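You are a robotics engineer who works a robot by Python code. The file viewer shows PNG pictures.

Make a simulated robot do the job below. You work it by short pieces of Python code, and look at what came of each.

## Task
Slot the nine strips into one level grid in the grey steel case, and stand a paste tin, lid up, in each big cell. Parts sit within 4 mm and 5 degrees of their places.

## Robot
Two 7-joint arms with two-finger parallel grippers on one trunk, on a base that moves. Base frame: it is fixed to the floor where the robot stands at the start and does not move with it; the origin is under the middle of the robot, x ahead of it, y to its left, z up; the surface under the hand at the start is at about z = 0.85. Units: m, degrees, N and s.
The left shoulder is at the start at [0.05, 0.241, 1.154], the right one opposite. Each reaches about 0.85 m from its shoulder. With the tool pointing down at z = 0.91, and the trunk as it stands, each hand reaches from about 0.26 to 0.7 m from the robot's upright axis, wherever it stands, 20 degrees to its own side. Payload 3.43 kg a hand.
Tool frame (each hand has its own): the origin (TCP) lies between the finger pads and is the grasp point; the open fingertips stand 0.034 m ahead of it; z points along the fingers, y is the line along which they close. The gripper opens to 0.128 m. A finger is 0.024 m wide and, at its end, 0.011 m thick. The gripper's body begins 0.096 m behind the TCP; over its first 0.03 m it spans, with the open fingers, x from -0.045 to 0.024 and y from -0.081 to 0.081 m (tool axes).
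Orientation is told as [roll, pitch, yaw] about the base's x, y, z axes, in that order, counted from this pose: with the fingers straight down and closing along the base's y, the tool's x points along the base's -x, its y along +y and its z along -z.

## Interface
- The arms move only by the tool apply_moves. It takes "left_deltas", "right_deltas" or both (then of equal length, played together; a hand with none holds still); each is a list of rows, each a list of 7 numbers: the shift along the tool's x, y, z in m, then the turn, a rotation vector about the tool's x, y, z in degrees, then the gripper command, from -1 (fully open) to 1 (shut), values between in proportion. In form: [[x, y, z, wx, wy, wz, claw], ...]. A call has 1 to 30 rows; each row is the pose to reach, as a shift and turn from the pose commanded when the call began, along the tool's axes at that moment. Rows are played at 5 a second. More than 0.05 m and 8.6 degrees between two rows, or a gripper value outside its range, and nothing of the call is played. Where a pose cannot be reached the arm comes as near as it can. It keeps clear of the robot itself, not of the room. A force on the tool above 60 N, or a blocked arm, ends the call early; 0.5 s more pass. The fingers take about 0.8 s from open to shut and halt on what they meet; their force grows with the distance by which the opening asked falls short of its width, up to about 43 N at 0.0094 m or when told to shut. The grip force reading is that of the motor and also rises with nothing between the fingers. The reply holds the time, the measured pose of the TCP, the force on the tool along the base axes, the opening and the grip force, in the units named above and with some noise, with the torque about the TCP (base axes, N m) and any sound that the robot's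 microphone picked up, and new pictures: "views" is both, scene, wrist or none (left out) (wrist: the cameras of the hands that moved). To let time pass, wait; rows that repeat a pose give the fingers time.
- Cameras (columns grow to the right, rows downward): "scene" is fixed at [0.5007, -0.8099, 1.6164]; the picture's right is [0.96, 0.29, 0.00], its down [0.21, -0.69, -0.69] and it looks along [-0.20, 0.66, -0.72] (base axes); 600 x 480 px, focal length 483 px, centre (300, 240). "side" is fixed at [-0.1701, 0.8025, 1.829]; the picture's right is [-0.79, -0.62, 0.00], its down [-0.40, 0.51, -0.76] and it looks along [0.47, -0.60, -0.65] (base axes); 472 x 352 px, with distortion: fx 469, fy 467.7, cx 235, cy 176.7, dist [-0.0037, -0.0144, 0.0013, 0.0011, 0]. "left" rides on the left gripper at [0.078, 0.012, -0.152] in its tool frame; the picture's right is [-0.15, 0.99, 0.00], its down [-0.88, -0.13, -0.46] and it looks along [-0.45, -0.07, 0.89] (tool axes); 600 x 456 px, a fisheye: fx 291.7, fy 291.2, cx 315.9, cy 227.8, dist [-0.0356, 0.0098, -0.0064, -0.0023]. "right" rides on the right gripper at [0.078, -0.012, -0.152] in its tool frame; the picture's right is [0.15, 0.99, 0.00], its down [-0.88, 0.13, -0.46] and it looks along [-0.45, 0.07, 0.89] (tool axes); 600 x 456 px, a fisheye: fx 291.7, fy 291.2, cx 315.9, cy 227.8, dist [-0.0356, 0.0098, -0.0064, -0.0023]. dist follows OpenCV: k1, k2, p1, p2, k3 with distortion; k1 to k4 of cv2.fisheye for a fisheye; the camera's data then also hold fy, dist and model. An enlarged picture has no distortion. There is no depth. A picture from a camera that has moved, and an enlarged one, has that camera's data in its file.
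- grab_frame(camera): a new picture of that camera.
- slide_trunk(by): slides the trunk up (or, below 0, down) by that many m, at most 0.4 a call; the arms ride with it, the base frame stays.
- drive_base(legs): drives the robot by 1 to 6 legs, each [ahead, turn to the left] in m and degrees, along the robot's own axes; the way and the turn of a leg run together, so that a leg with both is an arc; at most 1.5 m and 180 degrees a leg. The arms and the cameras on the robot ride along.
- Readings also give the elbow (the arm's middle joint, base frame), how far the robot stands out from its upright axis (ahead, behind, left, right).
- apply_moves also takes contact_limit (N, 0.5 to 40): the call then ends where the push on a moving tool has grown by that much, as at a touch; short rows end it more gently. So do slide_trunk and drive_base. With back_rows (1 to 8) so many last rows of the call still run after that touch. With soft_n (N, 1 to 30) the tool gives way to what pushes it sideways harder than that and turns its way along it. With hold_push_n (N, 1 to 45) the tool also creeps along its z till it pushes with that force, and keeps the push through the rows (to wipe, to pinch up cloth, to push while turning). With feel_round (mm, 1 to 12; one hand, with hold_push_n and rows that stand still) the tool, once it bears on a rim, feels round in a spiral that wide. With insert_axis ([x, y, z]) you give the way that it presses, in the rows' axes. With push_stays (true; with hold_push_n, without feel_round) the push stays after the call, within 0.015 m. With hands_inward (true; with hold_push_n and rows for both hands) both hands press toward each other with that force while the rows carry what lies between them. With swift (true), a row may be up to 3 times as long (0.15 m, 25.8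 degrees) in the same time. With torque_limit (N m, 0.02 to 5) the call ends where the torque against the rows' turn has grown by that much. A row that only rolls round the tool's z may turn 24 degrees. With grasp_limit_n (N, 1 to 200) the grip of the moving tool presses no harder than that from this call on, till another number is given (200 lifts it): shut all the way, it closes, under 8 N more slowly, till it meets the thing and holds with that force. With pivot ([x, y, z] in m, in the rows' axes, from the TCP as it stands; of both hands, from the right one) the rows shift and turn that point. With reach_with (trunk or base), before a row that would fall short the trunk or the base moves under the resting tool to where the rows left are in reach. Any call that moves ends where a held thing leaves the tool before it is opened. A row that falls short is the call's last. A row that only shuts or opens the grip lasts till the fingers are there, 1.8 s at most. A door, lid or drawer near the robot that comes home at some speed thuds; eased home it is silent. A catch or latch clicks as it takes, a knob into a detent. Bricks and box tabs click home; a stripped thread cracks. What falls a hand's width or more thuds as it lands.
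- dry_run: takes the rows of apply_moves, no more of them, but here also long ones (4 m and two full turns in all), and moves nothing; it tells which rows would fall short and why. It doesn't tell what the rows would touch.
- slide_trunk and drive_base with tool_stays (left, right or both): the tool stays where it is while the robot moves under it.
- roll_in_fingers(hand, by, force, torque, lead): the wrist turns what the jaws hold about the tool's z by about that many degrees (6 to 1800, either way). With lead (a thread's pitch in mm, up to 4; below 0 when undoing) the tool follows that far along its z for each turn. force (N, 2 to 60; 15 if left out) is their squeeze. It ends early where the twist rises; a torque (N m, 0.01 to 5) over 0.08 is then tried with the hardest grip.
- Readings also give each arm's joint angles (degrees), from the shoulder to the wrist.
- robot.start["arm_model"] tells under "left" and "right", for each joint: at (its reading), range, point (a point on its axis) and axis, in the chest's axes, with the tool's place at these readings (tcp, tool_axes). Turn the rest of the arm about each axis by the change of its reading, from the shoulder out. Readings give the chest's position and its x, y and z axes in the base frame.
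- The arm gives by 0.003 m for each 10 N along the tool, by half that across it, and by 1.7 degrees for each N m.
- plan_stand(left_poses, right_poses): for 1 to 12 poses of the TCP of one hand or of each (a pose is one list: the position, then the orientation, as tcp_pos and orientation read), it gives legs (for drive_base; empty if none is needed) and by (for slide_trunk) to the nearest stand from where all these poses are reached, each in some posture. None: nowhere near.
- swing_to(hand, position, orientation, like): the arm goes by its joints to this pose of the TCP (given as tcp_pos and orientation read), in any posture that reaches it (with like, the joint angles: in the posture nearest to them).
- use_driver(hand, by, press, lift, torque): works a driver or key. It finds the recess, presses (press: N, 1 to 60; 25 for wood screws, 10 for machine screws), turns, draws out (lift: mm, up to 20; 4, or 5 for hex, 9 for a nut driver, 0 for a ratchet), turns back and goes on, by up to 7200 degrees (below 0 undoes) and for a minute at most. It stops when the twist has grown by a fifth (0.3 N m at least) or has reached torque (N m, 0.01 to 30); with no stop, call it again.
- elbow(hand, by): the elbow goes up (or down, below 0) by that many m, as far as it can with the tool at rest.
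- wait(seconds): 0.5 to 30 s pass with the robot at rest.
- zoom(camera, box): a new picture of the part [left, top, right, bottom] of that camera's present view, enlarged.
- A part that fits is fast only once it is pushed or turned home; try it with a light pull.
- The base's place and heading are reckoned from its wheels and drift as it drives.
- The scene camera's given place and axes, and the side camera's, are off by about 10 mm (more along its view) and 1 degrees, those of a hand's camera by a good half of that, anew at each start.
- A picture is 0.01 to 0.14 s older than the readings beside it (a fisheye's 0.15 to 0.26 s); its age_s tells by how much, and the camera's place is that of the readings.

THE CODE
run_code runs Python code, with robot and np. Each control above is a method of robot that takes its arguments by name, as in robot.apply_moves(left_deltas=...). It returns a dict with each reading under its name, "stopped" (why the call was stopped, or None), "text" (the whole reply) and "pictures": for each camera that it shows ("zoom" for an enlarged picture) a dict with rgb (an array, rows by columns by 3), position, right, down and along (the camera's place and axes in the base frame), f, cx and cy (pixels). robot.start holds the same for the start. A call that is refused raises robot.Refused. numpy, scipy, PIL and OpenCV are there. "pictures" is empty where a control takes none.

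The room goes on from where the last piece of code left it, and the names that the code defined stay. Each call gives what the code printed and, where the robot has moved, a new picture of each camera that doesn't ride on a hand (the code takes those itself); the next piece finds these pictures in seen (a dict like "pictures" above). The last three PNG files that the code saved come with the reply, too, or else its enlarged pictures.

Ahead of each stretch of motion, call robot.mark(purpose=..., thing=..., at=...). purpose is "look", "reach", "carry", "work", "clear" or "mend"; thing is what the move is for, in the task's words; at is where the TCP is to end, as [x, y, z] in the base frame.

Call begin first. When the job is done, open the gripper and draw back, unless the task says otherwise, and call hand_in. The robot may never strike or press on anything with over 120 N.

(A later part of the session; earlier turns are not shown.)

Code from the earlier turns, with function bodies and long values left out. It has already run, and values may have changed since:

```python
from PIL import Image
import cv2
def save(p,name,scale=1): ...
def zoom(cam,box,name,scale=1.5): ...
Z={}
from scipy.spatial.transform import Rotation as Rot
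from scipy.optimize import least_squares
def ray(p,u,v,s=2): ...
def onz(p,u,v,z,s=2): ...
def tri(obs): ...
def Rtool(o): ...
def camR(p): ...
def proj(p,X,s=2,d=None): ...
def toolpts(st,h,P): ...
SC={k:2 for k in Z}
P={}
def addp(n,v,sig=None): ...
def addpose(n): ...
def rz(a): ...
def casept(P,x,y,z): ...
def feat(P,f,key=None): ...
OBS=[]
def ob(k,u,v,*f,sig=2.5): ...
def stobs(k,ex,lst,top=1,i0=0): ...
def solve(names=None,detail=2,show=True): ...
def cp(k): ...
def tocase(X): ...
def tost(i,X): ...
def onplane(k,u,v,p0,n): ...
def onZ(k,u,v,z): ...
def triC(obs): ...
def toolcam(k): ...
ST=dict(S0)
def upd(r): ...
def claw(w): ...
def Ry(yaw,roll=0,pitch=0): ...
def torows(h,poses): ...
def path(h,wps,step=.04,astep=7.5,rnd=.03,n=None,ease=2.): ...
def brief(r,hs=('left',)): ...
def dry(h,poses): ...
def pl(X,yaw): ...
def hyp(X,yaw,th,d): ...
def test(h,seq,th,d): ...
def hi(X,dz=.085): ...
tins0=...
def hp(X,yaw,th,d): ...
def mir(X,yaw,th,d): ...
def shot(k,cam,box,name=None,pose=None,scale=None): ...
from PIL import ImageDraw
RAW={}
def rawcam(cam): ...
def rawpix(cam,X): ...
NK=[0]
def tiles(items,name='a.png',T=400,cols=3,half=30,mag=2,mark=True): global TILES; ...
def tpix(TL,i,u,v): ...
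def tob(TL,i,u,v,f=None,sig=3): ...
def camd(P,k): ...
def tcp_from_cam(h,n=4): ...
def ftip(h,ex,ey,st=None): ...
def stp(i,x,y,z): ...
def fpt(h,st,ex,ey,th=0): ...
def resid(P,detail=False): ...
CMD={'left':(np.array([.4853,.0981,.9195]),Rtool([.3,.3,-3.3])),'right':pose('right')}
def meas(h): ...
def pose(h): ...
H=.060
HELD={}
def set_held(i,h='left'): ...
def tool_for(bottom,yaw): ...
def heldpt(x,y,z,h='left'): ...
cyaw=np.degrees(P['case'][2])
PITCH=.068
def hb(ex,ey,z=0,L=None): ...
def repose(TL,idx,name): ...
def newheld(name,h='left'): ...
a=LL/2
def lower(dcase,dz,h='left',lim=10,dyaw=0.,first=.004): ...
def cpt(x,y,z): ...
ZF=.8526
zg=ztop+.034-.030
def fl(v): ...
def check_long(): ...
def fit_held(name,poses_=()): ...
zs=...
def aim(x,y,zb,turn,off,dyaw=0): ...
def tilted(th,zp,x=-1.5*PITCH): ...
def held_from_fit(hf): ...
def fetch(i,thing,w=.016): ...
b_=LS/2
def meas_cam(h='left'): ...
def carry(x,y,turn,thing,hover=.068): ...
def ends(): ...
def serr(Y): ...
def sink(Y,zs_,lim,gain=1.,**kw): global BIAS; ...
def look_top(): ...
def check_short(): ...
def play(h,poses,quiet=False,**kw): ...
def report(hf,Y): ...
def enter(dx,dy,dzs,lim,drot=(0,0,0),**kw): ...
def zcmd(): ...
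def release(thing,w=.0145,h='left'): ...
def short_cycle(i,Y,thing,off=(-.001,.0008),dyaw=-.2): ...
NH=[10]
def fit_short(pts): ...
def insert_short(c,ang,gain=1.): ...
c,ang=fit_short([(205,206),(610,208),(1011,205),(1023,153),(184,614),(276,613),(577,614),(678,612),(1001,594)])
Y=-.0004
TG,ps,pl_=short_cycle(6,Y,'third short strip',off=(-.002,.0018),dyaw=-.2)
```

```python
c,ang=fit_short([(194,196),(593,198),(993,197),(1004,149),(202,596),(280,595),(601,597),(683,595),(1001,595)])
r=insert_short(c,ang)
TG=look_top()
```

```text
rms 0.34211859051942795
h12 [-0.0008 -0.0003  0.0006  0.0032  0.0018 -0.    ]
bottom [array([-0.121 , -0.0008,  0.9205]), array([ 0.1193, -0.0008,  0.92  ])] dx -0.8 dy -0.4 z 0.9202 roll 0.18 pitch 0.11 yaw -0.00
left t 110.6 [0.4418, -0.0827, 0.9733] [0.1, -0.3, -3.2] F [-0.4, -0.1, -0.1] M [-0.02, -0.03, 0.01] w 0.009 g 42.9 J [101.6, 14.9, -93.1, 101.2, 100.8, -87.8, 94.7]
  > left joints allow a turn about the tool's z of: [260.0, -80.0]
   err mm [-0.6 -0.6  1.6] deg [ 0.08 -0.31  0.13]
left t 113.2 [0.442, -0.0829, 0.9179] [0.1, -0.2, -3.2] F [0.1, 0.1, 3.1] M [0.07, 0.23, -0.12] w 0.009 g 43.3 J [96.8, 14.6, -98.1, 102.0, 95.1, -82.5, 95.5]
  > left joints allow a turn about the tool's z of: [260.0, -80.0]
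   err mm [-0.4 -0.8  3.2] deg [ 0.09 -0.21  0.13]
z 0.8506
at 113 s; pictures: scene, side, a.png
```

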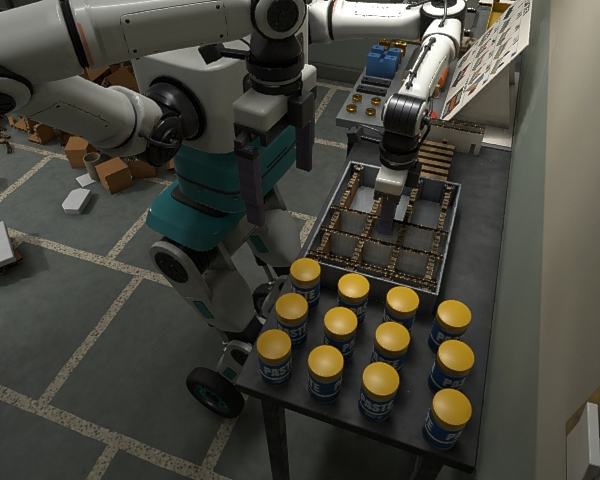

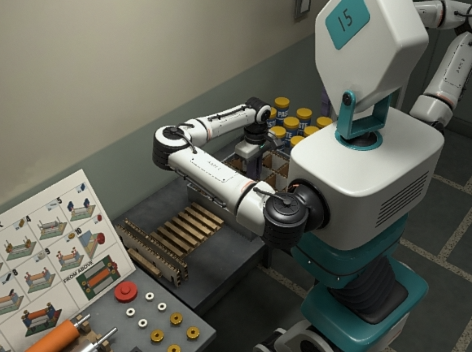

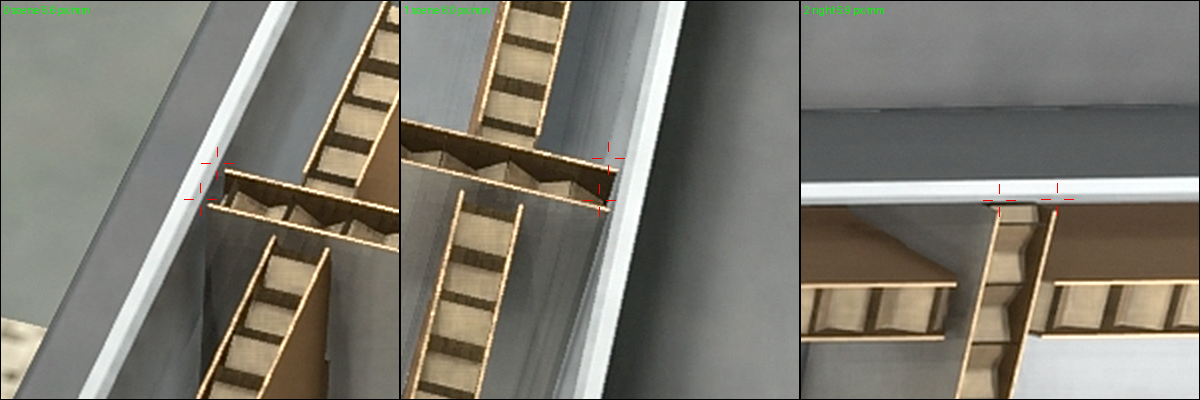

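```python
r=release('third short strip',w=.016)
Y=.0676
TG,ps,pl_=short_cycle(7,Y,'fourth short strip',off=(-.0015,.0018),dyaw=-.2)
```

```text
left t 119.8 [0.4945, 0.2842, 0.9185] [0.1, -0.2, -3.2] F [-0.2, 0.2, 0.5] M [-0.05, 0.0, 0.01] w 0.0088 g 42.7 J [96.6, 80.9, -97.3, 119.4, 90.4, -88.8, 47.3]
  > left joints allow a turn about the tool's z of: [220.0, -120.0]
   err mm [-2.3  0.1 -0.2] deg [ 0.09 -0.21  0.02]
held [-0.002   0.      0.0639] [0.  0.2 0. ]
left t 122.9 [0.444, -0.0151, 0.9834] [0.1, -0.2, -3.2] F [-0.1, -0.1, 0.8] M [0.02, -0.01, -0.01] w 0.0088 g 43.1 J [104.5, 27.5, -93.4, 111.6, 103.1, -88.5, 92.5]
  > left joints allow a turn about the tool's z of: [260.0, -80.0]
   err mm [-1.8 -0.5 -0.3] deg [ 0.09 -0.21  0.13]
kin [array([-0.1202,  0.0676,  0.9196]), array([0.1202, 0.0676, 0.9196])] cam tcp - reading [-1.4  0.9 -0. ]
at 123 s; pictures: scene, side, a.png
```

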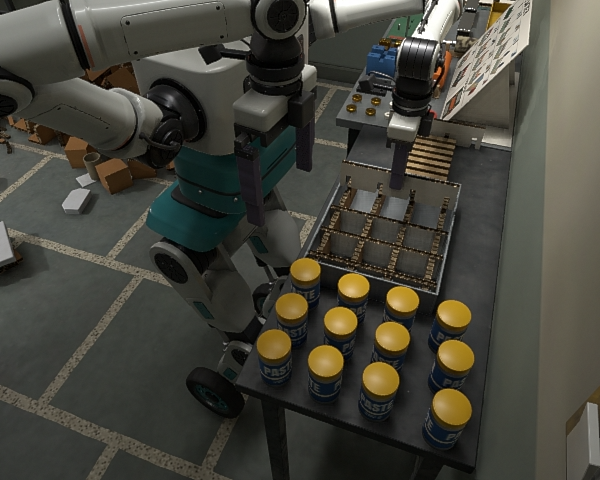

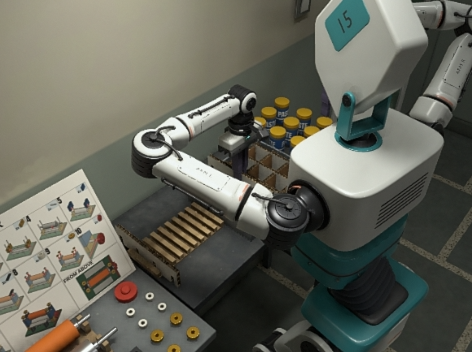

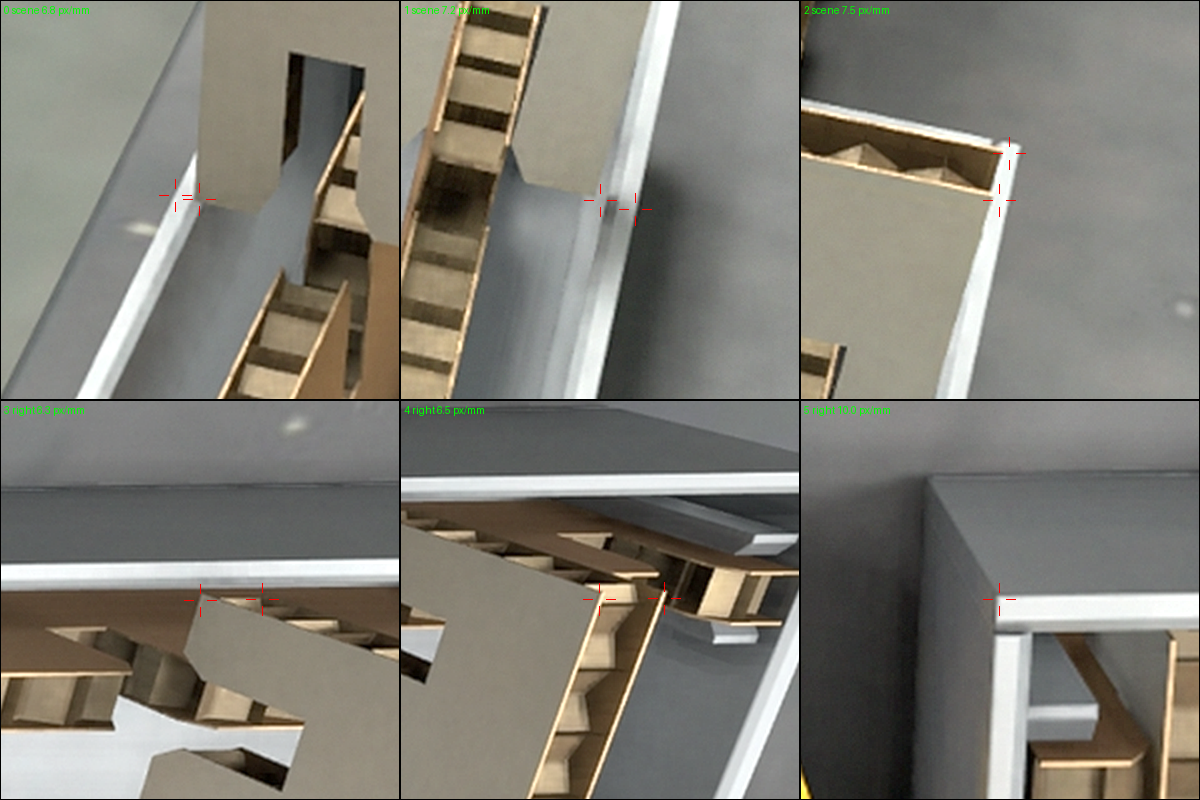

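```python
c,ang=fit_short([(196,199),(595,196),(992,196),(1003,153),(201,594),(263,593),(600,594),(665,593),(999,595)])
r=insert_short(c,ang)
TG=look_top()
```

```text
rms 0.3266809325233834
h13 [-0.0008  0.0002  0.      0.0015 -0.001   0.0004]
bottom [array([-0.1209,  0.0677,  0.9195]), array([0.1194, 0.0678, 0.9197])] dx -0.8 dy 0.2 z 0.9196 roll 0.09 pitch -0.05 yaw 0.02
left t 124.1 [0.4448, -0.0172, 0.9721] [0.1, -0.2, -3.2] F [-0.1, -0.5, 0.6] M [0.01, 0.0, -0.04] w 0.0088 g 43.2 J [103.3, 27.4, -94.2, 111.8, 101.6, -87.5, 92.6]
  > left joints allow a turn about the tool's z of: [260.0, -80.0]
   err mm [-1.7 -2.4  0.4] deg [ 0.09 -0.21  0.13]
left t 126.7 [0.4459, -0.0166, 0.9179] [0.0, -0.1, -3.2] F [-0.7, 0.8, 5.6] M [0.0, 0.15, 0.06] w 0.0088 g 42.9 J [98.4, 27.1, -99.2, 112.4, 95.0, -82.3, 93.2]
  > left joints allow a turn about the tool's z of: [260.0, -80.0]
   err mm [-0.6 -1.8  3.2] deg [-0.01 -0.1   0.13]
z 0.8506
at 127 s; pictures: scene, side, a.png
```

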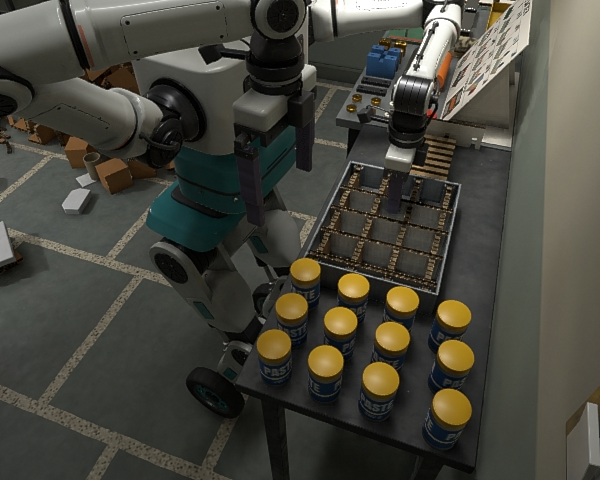

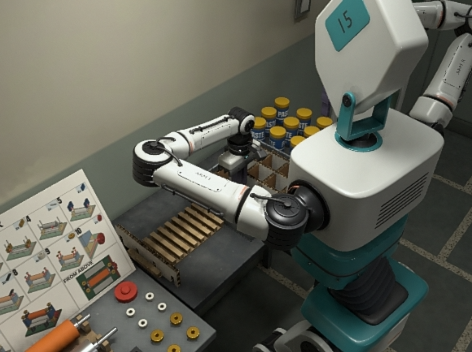

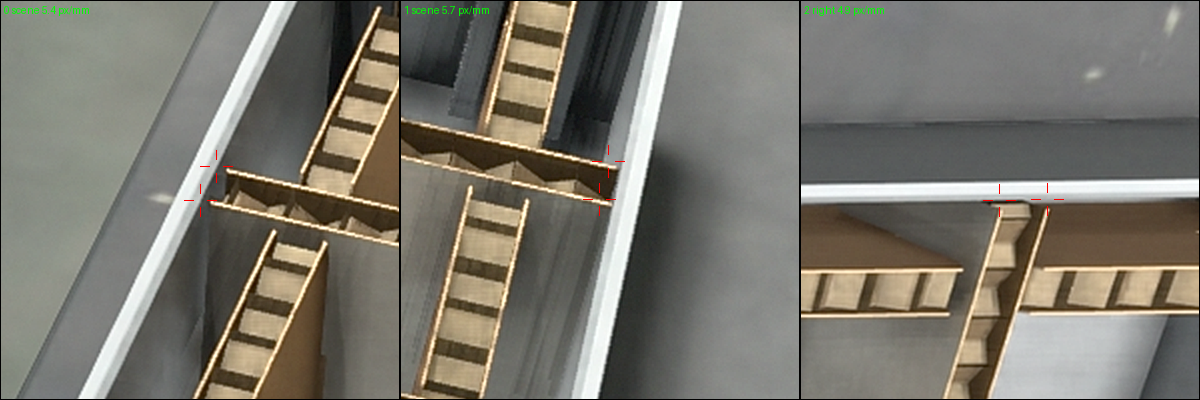

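```python
r=release('fourth short strip',w=.016)
Y=.1356
TG,ps,pl_=short_cycle(8,Y,'fifth short strip',off=(-.0008,.0014),dyaw=-.2)
```

```text
left t 133.6 [0.4969, 0.31, 0.9184] [-0.1, -0.2, -3.2] F [0.3, -0.3, -0.2] M [-0.01, -0.01, -0.03] w 0.0091 g 43.2 J [96.2, 84.6, -96.4, 117.8, 90.3, -89.4, 42.0]
  > left joints allow a turn about the tool's z of: [210.0, -130.0]
   err mm [-1.4 -0.6 -0.3] deg [-0.11 -0.19  0.03]
held [-0.0011  0.      0.0638] [0.  0.2 0. ]
left t 136.5 [0.4472, 0.0518, 0.9843] [-0.2, -0.2, -3.2] F [0.1, -0.2, 1.5] M [0.02, 0.01, 0.01] w 0.0091 g 42.8 J [105.3, 40.8, -94.3, 119.9, 102.7, -89.1, 87.4]
  > left joints allow a turn about the tool's z of: [260.0, -110.0]
   err mm [-3.  -1.1  0.6] deg [-0.21 -0.19  0.13]
kin [array([-0.1202,  0.1356,  0.9196]), array([0.1202, 0.1356, 0.9196])] cam tcp - reading [-1.9  1.2 -0.3]
at 137 s; pictures: scene, side, a.png
```

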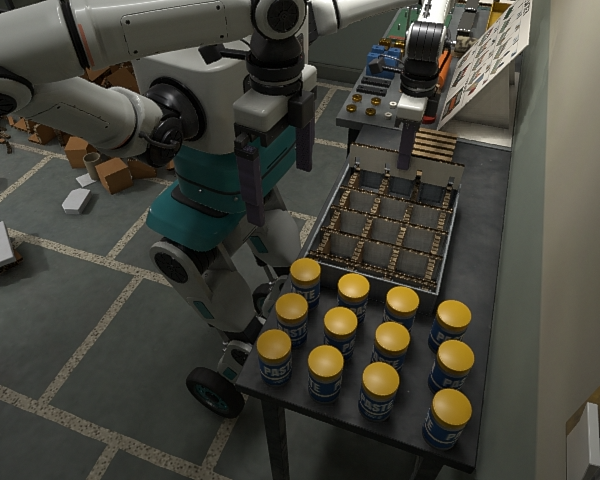

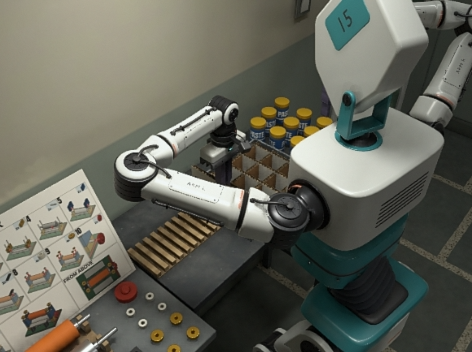

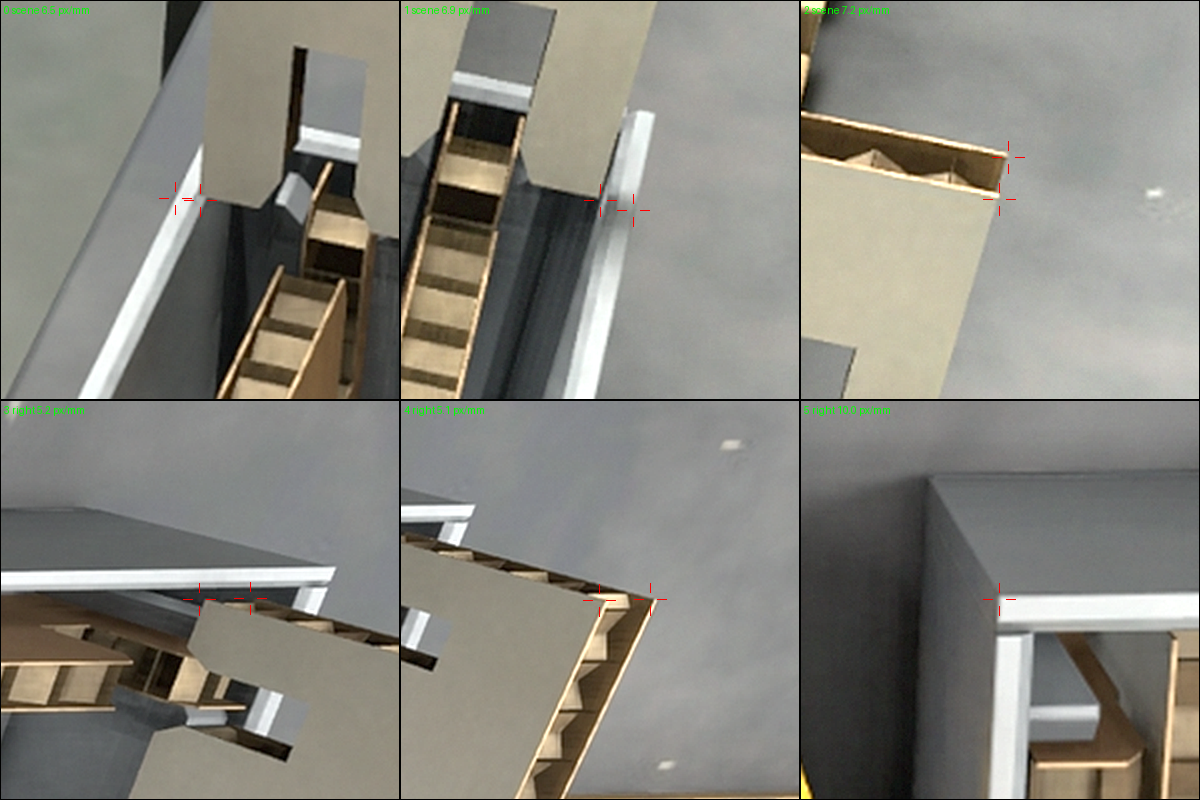

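```python
c,ang=fit_short([(202,197),(600,198),(998,198),(1008,155),(204,599),(255,598),(604,600),(657,599),(1000,595)])
r=insert_short(c,ang)
TG=look_top()
```

```text
rms 0.30955085334971527
h14 [-0.0001  0.0004  0.0002 -0.0002 -0.0001 -0.0017]
bottom [array([-0.1203,  0.1362,  0.9198]), array([0.1201, 0.1358, 0.9198])] dx -0.1 dy 0.4 z 0.9198 roll -0.01 pitch -0.01 yaw -0.10
left t 137.7 [0.4491, 0.0523, 0.9721] [-0.1, -0.1, -3.2] F [-0.3, 0.5, 0.2] M [-0.01, -0.01, 0.01] w 0.0091 g 42.9 J [104.0, 40.7, -95.1, 120.1, 101.0, -88.2, 87.6]
  > left joints allow a turn about the tool's z of: [260.0, -110.0]
   err mm [-1.1 -0.2  0.4] deg [-0.11 -0.09  0.13]
left t 140.2 [0.4494, 0.0504, 0.9173] [-0.1, -0.1, -3.2] F [0.7, -0.3, 2.8] M [0.02, 0.13, -0.07] w 0.0091 g 42.9 J [97.7, 40.5, -99.1, 120.9, 92.8, -83.5, 88.7]
  > left joints allow a turn about the tool's z of: [260.0, -80.0]
   err mm [-0.8 -2.1  2.6] deg [-0.11 -0.09  0.13]
z 0.8506
at 140 s; pictures: scene, side, a.png
```

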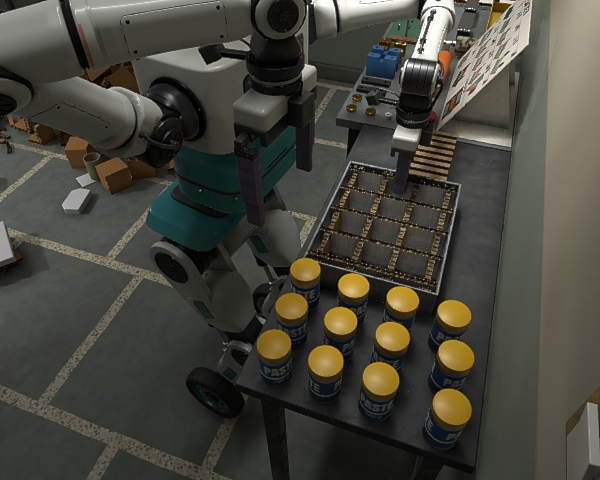

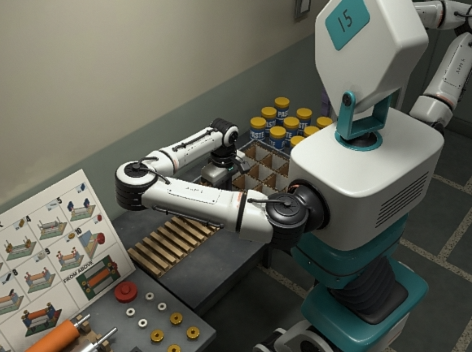

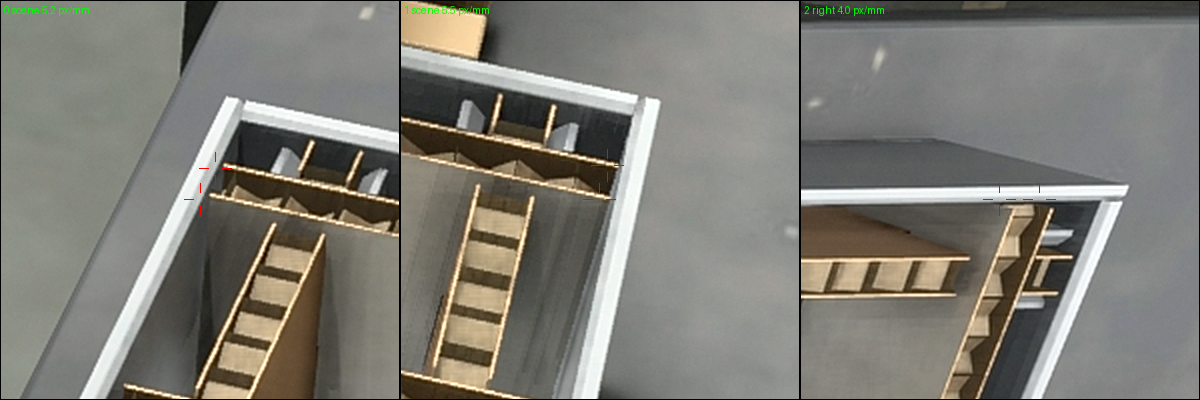

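```python
r=release('fifth short strip',w=.014)
p,R=pose('left');park=np.array([.47,.25,1.08])
robot.mark(purpose='clear',thing='fifth short strip',at=fl(park))
r=play('left',path('left',[(p+[0,0,.06],None,None),(park,Ry(cyaw),claw(.06))],rnd=.018))
shot('g1','scene',[290,150,490,310],'a.png')
save(rawcam('left'),'b.png',2)
shot('g2','right',[320,120,560,320],'c.png',pose='R50')
```

```text
left t 144.1 [0.4682, 0.2487, 1.0821] [-0.2, -0.2, -3.3] F [-0.2, 0.4, 0.7] M [-0.01, 0.04, -0.01] w 0.0627 g 0.1 J [115.7, 73.1, -86.8, 117.8, 110.4, -110.4, 57.3]
  > left joints allow a turn about the tool's z of: [230.0, -110.0]
   err mm [-1.8 -1.3  2.1] deg [-0.21 -0.19 -0.04]
at 144 s; pictures: scene, side, a.png, b.png, c.png
```

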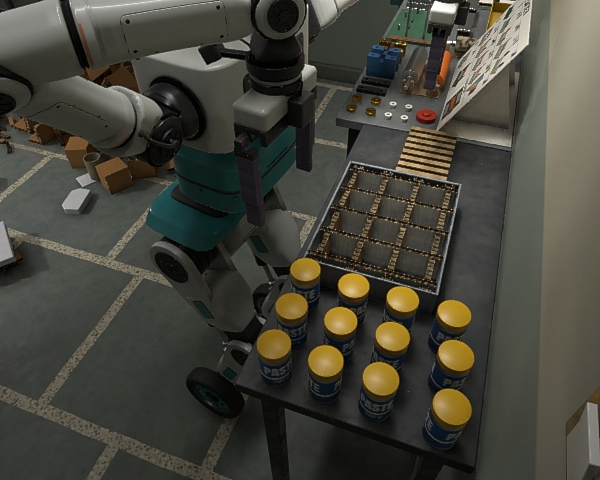

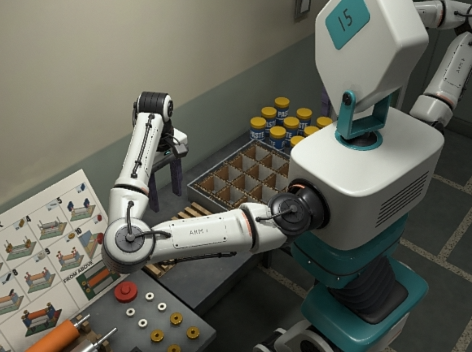

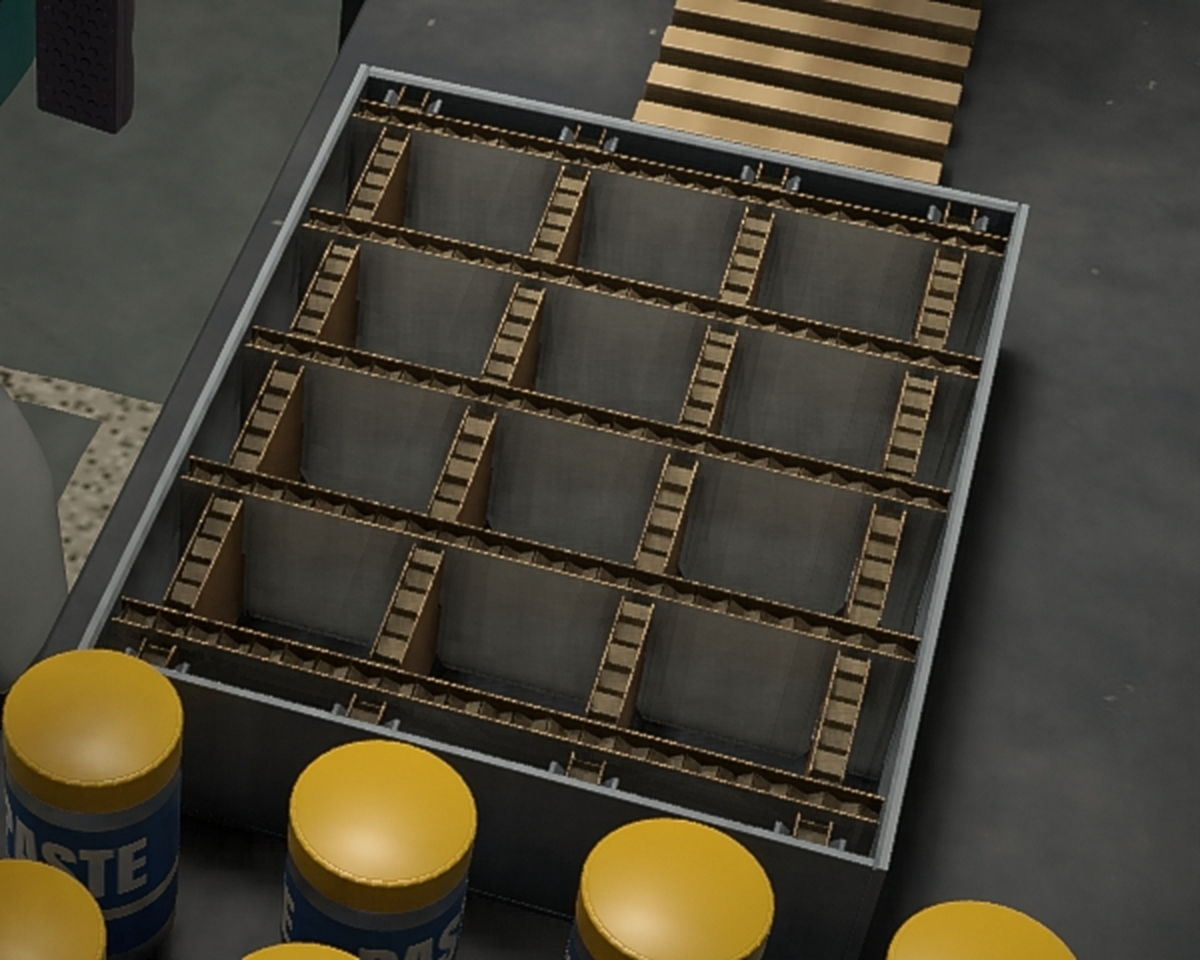

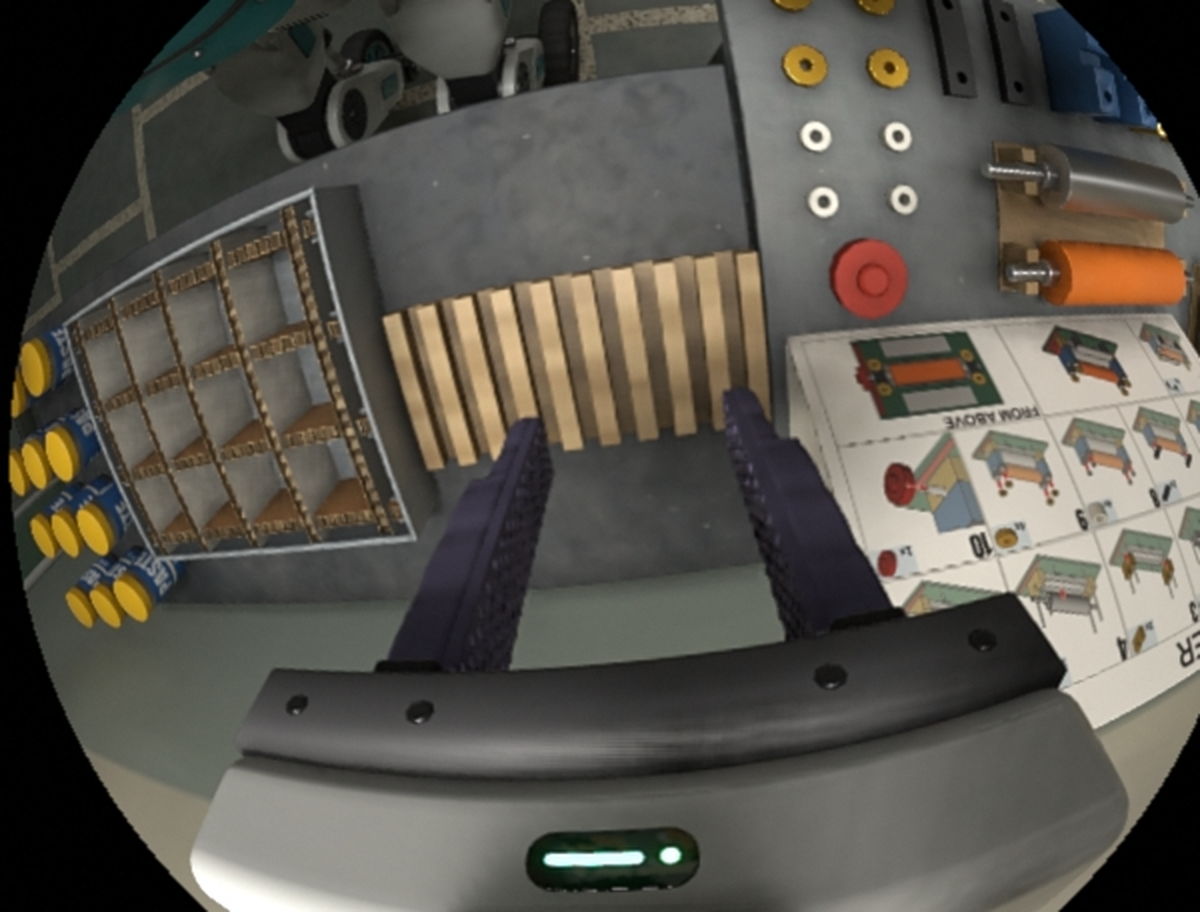

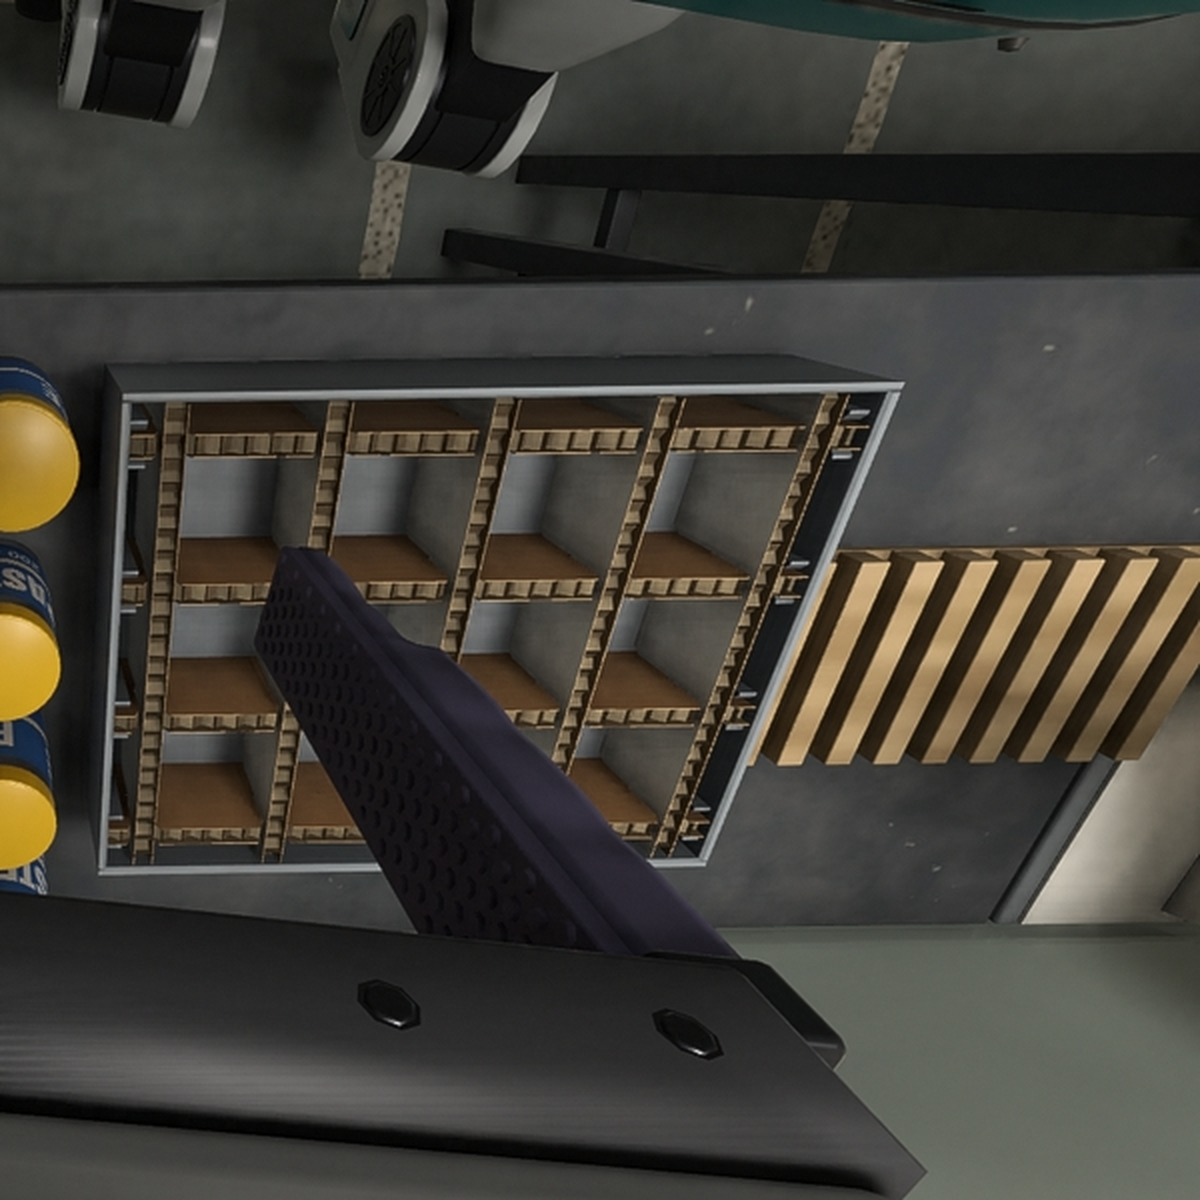

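```python
def overlay(k,segs,name,col=(255,0,0),pts=()):
    im=Image.fromarray(Z[k]['rgb']);im=im.resize((int(im.width*SC[k]),int(im.height*SC[k])),Image.LANCZOS);dr=ImageDraw.Draw(im)
    for S in segs:
        q=proj(Z[k],np.array(S),SC[k],camd(P,k));dr.line([tuple(x) for x in q],fill=col,width=1)
    for X in pts:
        x,y=proj(Z[k],X,SC[k],camd(P,k))[0];dr.ellipse([x-2,y-2,x+2,y+2],fill=(0,255,0))
    im.save(name)
pts=[cpt(x,j*PITCH-.0004+d,zs) for j in range(-2,3) for d in(-.005,.005) for x in(-b_,-.068,0,.068,b_)]+[cpt(i*PITCH+d,y,zs) for i in(-1.5,-.5,.5,1.5) for d in(-.005,.005) for y in(-a,-.102,-.034,.034,.102,a)]
overlay('g1',[],'a.png',pts=pts)
from scipy.spatial import ConvexHull
def ymask(k):
    hsv=cv2.cvtColor(cv2.GaussianBlur(Z[k]['rgb'],(3,3),0),cv2.COLOR_RGB2HSV);return ((hsv[...,0]>12)&(hsv[...,0]<32)&(hsv[...,1]>75)&(hsv[...,2]>45)).astype(np.uint8)
TH_=np.linspace(0,2*np.pi,72,endpoint=False)
def circ(x,y,z,r): return np.c_[x+r*np.cos(TH_),y+r*np.sin(TH_),np.full(72,z)]
def hull_dist(k,pts3,uv):
    q=proj(Z[k],pts3,1,camd(P,k));e=ConvexHull(q).equations;return (uv@e[:,:2].T+e[:,2]).max(1)
def lid_contour(k,X):
    m=ymask(k);u,v=proj(Z[k],X,1,camd(P,k))[0];n,lab=cv2.connectedComponents(m)
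    if not(0<=u<m.shape[1] and 0<=v<m.shape[0]): return None
    l=lab[int(v),int(u)]
    if l==0: return None
    c=max(cv2.findContours((lab==l).astype(np.uint8),cv2.RETR_EXTERNAL,cv2.CHAIN_APPROX_NONE)[0],key=len)[:,0].astype(float)+.5
    return c[::3]
def zoomat(cam,X,half,ps=None):
    u,v=rawpix(cam,X);Hh,W=RAW[cam]['rgb'].shape[:2]
    if not(0<u<W and 0<v<Hh): return None
    u=np.clip(u,half,W-half);v=np.clip(v,half,Hh-half);NK[0]+=1;k='t%d'%NK[0];shot(k,cam,[int(u-half),int(v-half),int(u+half),int(v+half)],pose=ps);return k
for cam in('scene','right','side'): rawcam(cam)
T0=np.array(tins0)+[-.001,-.002,0];LO=[]
for i,X in enumerate(T0):
    for cam in('scene','right','side'):
        if cam=='right' and i not in(0,1,2,4,5,6): continue
        if cam=='side' and i not in(3,7,11,2,6): continue
        k=zoomat(cam,X,{'scene':36,'right':36,'side':28}[cam],'R50' if cam=='right' else None);c=lid_contour(k,X)
        if c is not None: LO.append((i,k,c))
def lres(x):
    zt,r,hl=x[:3];return np.concatenate([hull_dist(k,np.r_[circ(*x[3+2*i:5+2*i],zt,r),circ(*x[3+2*i:5+2*i],zt-hl,r)],c)+.5 for i,k,c in LO])
s=least_squares(lres,np.r_[.941,.026,.012,T0[:,:2].ravel()],x_scale=.001,loss='cauchy',f_scale=1.5)
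print(s.x[:3],np.median(np.abs(s.fun)));TINS=s.x[3:].reshape(-1,2);print(TINS);ZT,RL,HL=s.x[:3]
overlay('c2',[circ(x,y,z,RL) for x,y in TINS for z in(ZT,ZT-HL,.85)],'b.png')
```

```text
[0.9439 0.0265 0.0126] 0.5049253748110374
[[ 0.329  -0.2833]
 [ 0.4178 -0.2937]
 [ 0.5017 -0.2985]
 [ 0.5862 -0.3032]
 [ 0.3295 -0.3649]
 [ 0.4134 -0.3696]
 [ 0.4975 -0.3744]
 [ 0.595  -0.3798]
 [ 0.3253 -0.4408]
 [ 0.4093 -0.4456]
 [ 0.4934 -0.4504]
 [ 0.596  -0.4638]]
at 144 s; pictures: a.png, b.png
```

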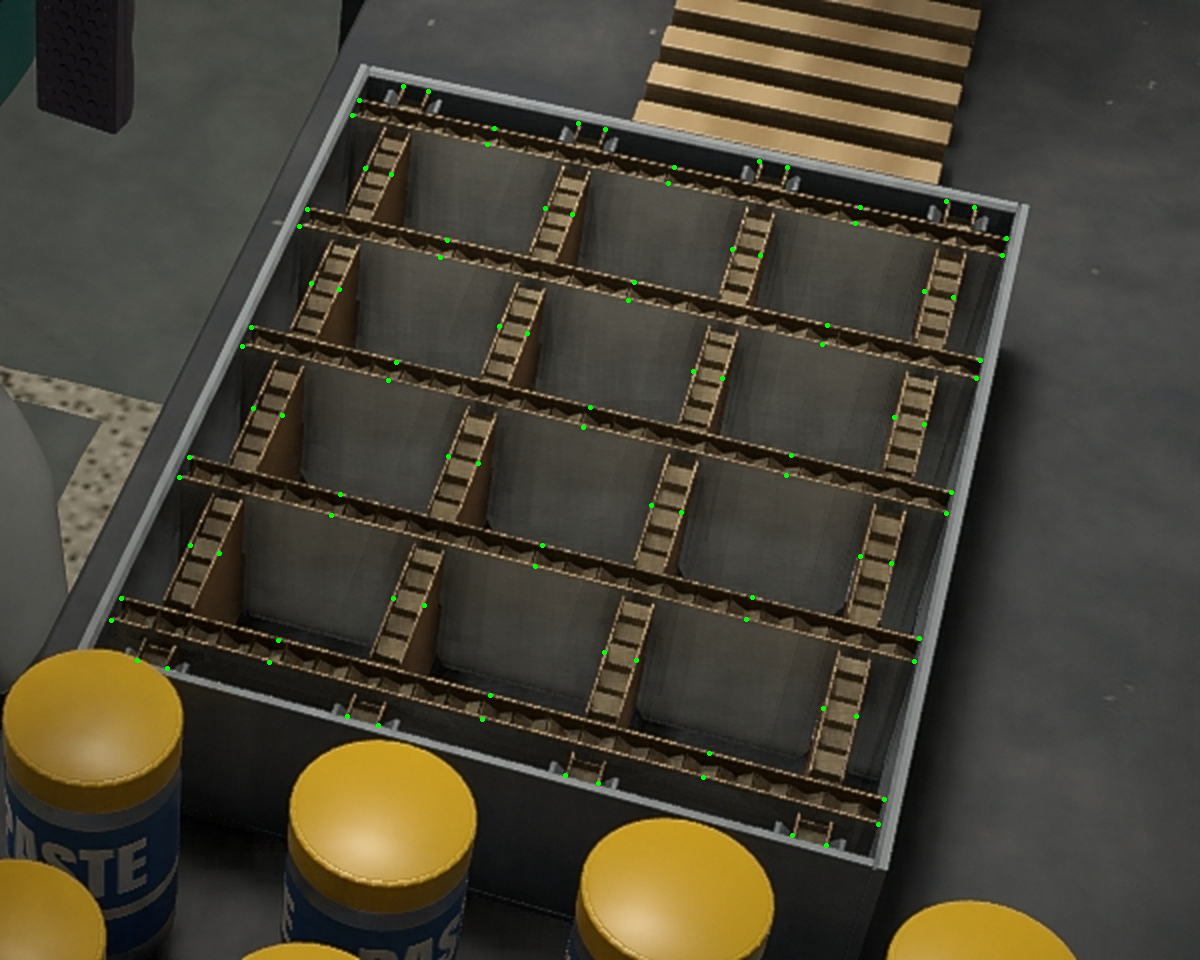

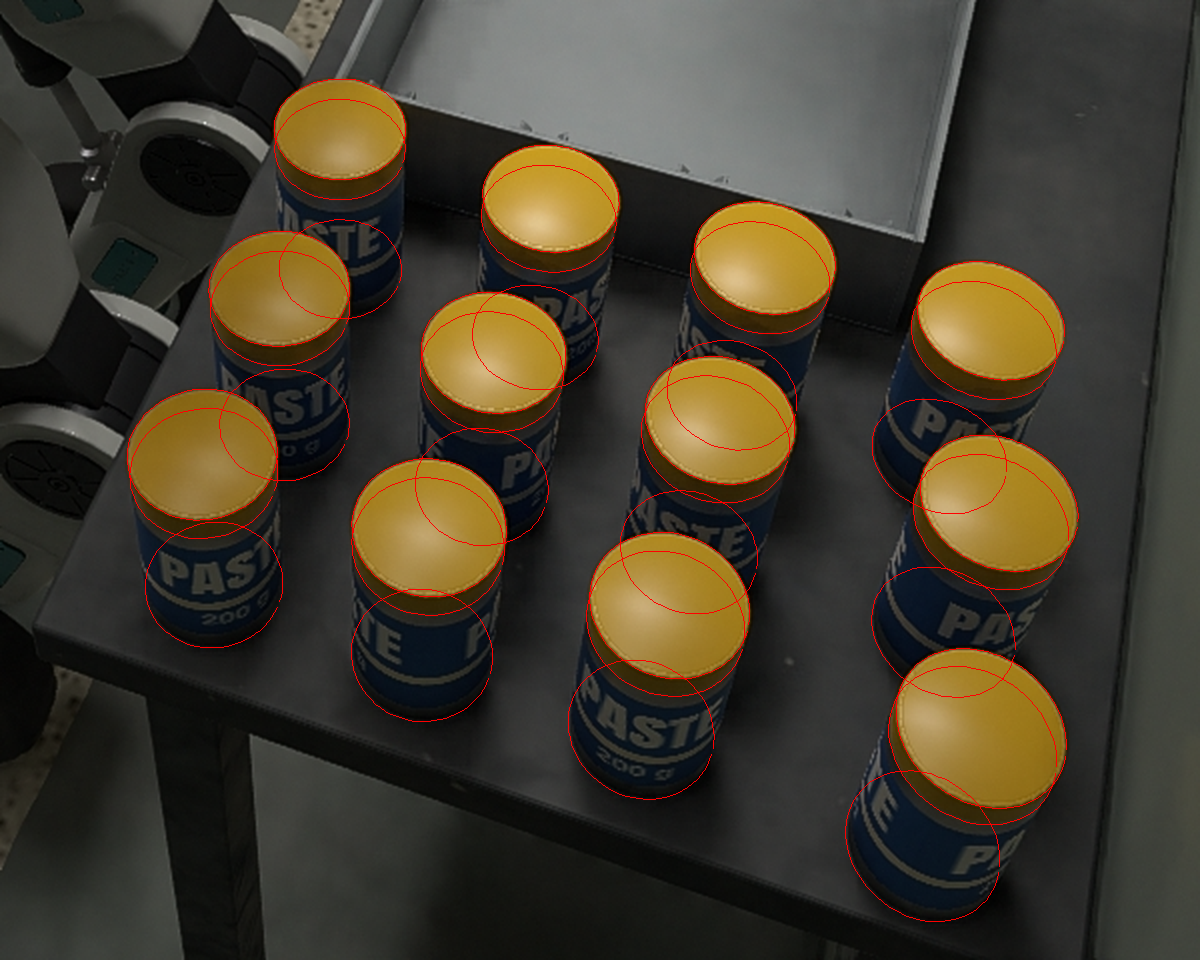

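```python
AM=robot.start['arm_model']
def fk(h,q,full=False):
    m=AM[h];R=np.eye(3);t=np.zeros(3);pts=[]
    for j in range(7):
        pj=np.array(m['point'][j]);Rj=Rot.from_rotvec(np.array(m['axis'][j])*np.radians(q[j]-m['at'][j])).as_matrix()
        pts.append(R@pj+t);t=R@(pj-Rj@pj)+t;R=R@Rj
    C=np.array(ST['chest axes']).T;c=np.array(ST['chest position'])
    p=C@(R@np.array(m['tcp'])+t)+c;Rt=C@R@np.array(m['tool_axes']).T
    return (p,Rt,[C@x+c for x in pts]) if full else (p,Rt)
print(fk('left',ST['left_joint angles'])[0],ST['left_tcp_pos'],fk('right',ST['right_joint angles'])[0],ST['right_tcp_pos'])
def ik(h,p,R,q0,elz=None):
    lo,hi_=np.array(AM[h]['range']).T
    def f(q):
        a_,b2,pts=fk(h,q,True);return np.r_[(a_-p)*1000,Rot.from_matrix(b2@R.T).as_rotvec(degrees=True)*5,(q-q0)*.003,[] if elz is None else [(pts[3][2]-elz)*100]]
    s=least_squares(f,np.clip(q0,lo+1,hi_-1),bounds=(lo,hi_));return s.x,np.abs(s.fun[:6]).max()
CELLS=[cpt(i*PITCH,(j-1.5)*PITCH-.0004,0)[:2] for j in(3,2,1,0) for i in(1,0,-1)]
ZG=ZT+.034-.023;ZC=ZG+.105
CMD['right']=(np.array([.2960,-.2940,1.1530]),Ry(-11.95,-.1,-.1))
for yaw in(cyaw+45,cyaw-45):
  for n in (0,3,11):
    X=TINS[n];Cc=CELLS[0 if n!=0 else 2]
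    print(round(yaw),n,robot.dry_run(right_deltas=torows('right',[(np.r_[q,z],Ry(yaw),0) for q,z in[(X,ZC),(X,ZG),(X,ZC),(Cc,ZC),(Cc,ZG)]]))['text'][:260])
for sg in [(1,1,1),(1,-1,-1),(-1,1,1),(-1,-1,-1),(1,1,-1),(-1,-1,1)]:
    q,e=ik('right',np.r_[TINS[0],1.06],Ry(cyaw+45),np.array([105,50,95*sg[0],115,-98*sg[1],-90*sg[2],0.]),1.25);print(sg,q.round(0),round(e,2),fk('right',q,True)[2][3])
```

```text
[0.4688 0.2496 1.0817] [0.4682, 0.2487, 1.0821] [ 0.2964 -0.2936  1.153 ] [0.2963, -0.2933, 1.1523]
42 0 right hand would fall short: row 4, 5 (row 4: joint 1, 2 at its end (1 is at the shoulder); short by 0.19 m and 0.0 degrees; another posture of the arm reaches the last pose; with reach_with the robot looks for a place from which the rows are in reach)
42 3 right hand would fall short: row 1, 2, 3, 4, 5 (row 1: joint 1, 2, 7 at its end (1 is at the shoulder); short by 0.075 m and 14.0 degrees; another posture of the arm reaches the last pose; with reach_with the robot looks for a place from which the rows are in 
42 11 right hand would fall short: row 1, 2, 3, 4, 5 (row 1: joint 1, 7 at its end (1 is at the shoulder); short by 0.146 m and 22.0 degrees; another posture of the arm reaches the last pose; with reach_with the robot looks for a place from which the rows are in rea
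-48 0 right hand would fall short: row 4, 5 (row 4: joint 2 at its end (1 is at the shoulder); short by 0.19 m and 0.0 degrees; another posture of the arm reaches the last pose; with reach_with the robot looks for a place from which the rows are in reach)
-48 3 right hand would fall short: row 1, 2, 3, 4, 5 (row 1: joint 1, 2 at its end (1 is at the shoulder); short by 0.066 m and 8.0 degrees; another posture of the arm reaches the last pose; with reach_with the robot looks for a place from which the rows are in reac
-48 11 right hand would fall short: row 1, 2, 3, 4, 5 (row 1: joint 1, 2 at its end (1 is at the shoulder); short by 0.033 m and 3.0 degrees; another posture of the arm reaches the last pose; with reach_with the robot looks for a place from which the rows are in reac
(1, 1, 1) [  99.  -23.   61.  144. -122. -115.  172.] 133.03 [ 0.3608 -0.2089  1.2129]
(1, -1, -1) [165. -23. 147. 124.  39.  68.  76.] 62.28 [ 0.1717 -0.1623  1.4321]
(-1, 1, 1) [ 170.  -18. -147.  139. -164.  -21.  -32.] 125.24 [ 0.146  -0.1618  1.4412]
(-1, -1, -1) [104. -23.  77. 124.  68. 115.  22.] 137.34 [ 0.3569 -0.2099  1.2318]
(1, 1, -1) [165. -23. 147. 124.  39.  68.  76.] 62.28 [ 0.1717 -0.1623  1.4321]
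(-1, -1, 1) [121.  57. -94. 127. 116. -97.  18.] 0.0 [ 0.1623 -0.5293  1.25  ]
at 144 s; pictures: scene, side
```

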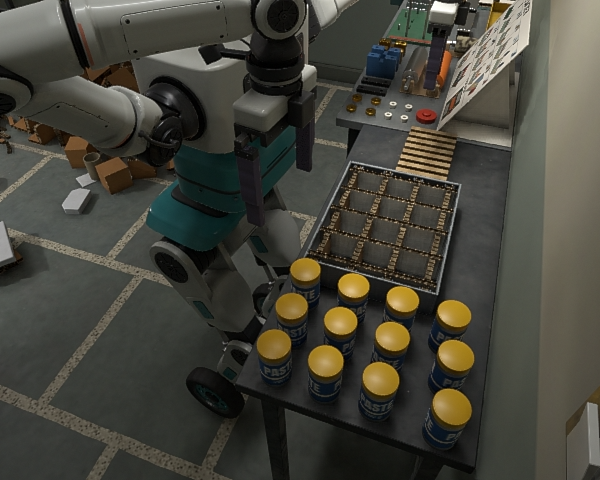

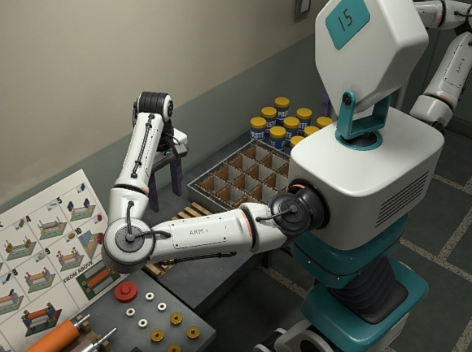

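```python
YAW=cyaw-45
q0=np.array(ST['right_joint angles'])
for n,z in[(3,1.03),(0,1.03),(1,1.03)]:
    q,e=ik('right',np.r_[TINS[n],z],Ry(YAW),np.array([105,45,-95,110,-80,90,-72.]),1.2);print(n,q.round(0),round(e,2))
    for t in np.linspace(0,1,9):
        p,Rt,pts=fk('right',q0+(q-q0)*t,True);print('   ',p.round(3),'tilt',round(np.degrees(np.arccos(-Rt[2,2]))),'elbow',pts[3].round(2))
q=np.array([105,45,-95,110,-80,90,-72.])
for X in list(TINS[[0,3,8,11]])+[CELLS[i] for i in(0,2,9,11)]:
    for z in(ZG,ZC):
        qq,e=ik('right',np.r_[X,z],Ry(YAW),q,1.2);print(X,z,qq.round(0),round(e,2))
```

```text
3 [  98.   24.  -83.   63.  -88.  103. -105.] 0.0
    [ 0.296 -0.294  1.153] tilt 0 elbow [ 0.06 -0.47  1.37]
    [ 0.317 -0.376  1.177] tilt 14 elbow [ 0.01 -0.51  1.32]
    [ 0.329 -0.447  1.164] tilt 25 elbow [-0.01 -0.54  1.25]
    [ 0.353 -0.485  1.12 ] tilt 34 elbow [ 0.   -0.56  1.18]
    [ 0.397 -0.48   1.068] tilt 39 elbow [ 0.05 -0.56  1.12]
    [ 0.453 -0.439  1.026] tilt 39 elbow [ 0.13 -0.55  1.1 ]
    [ 0.506 -0.381  1.004] tilt 32 elbow [ 0.2  -0.52  1.1 ]
    [ 0.549 -0.33   1.003] tilt 19 elbow [ 0.27 -0.48  1.14]
code68:7: RuntimeWarning: invalid value encountered in arccos
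  p,Rt,pts=fk('right',q0+(q-q0)*t,True);print('   ',p.round(3),'tilt',round(np.degrees(np.arccos(-Rt[2,2]))),'elbow',pts[3].round(2))
Traceback (most recent call last):
  File "code68", line 7, in <module>
    p,Rt,pts=fk('right',q0+(q-q0)*t,True);print('   ',p.round(3),'tilt',round(np.degrees(np.arccos(-Rt[2,2]))),'elbow',pts[3].round(2))
                                                                        ~~~~~^^^^^^^^^^^^^^^^^^^^^^^^^^^^^^^^^
ValueError: cannot convert float NaN to integer
at 144 s; pictures: none, as the robot has not moved
```

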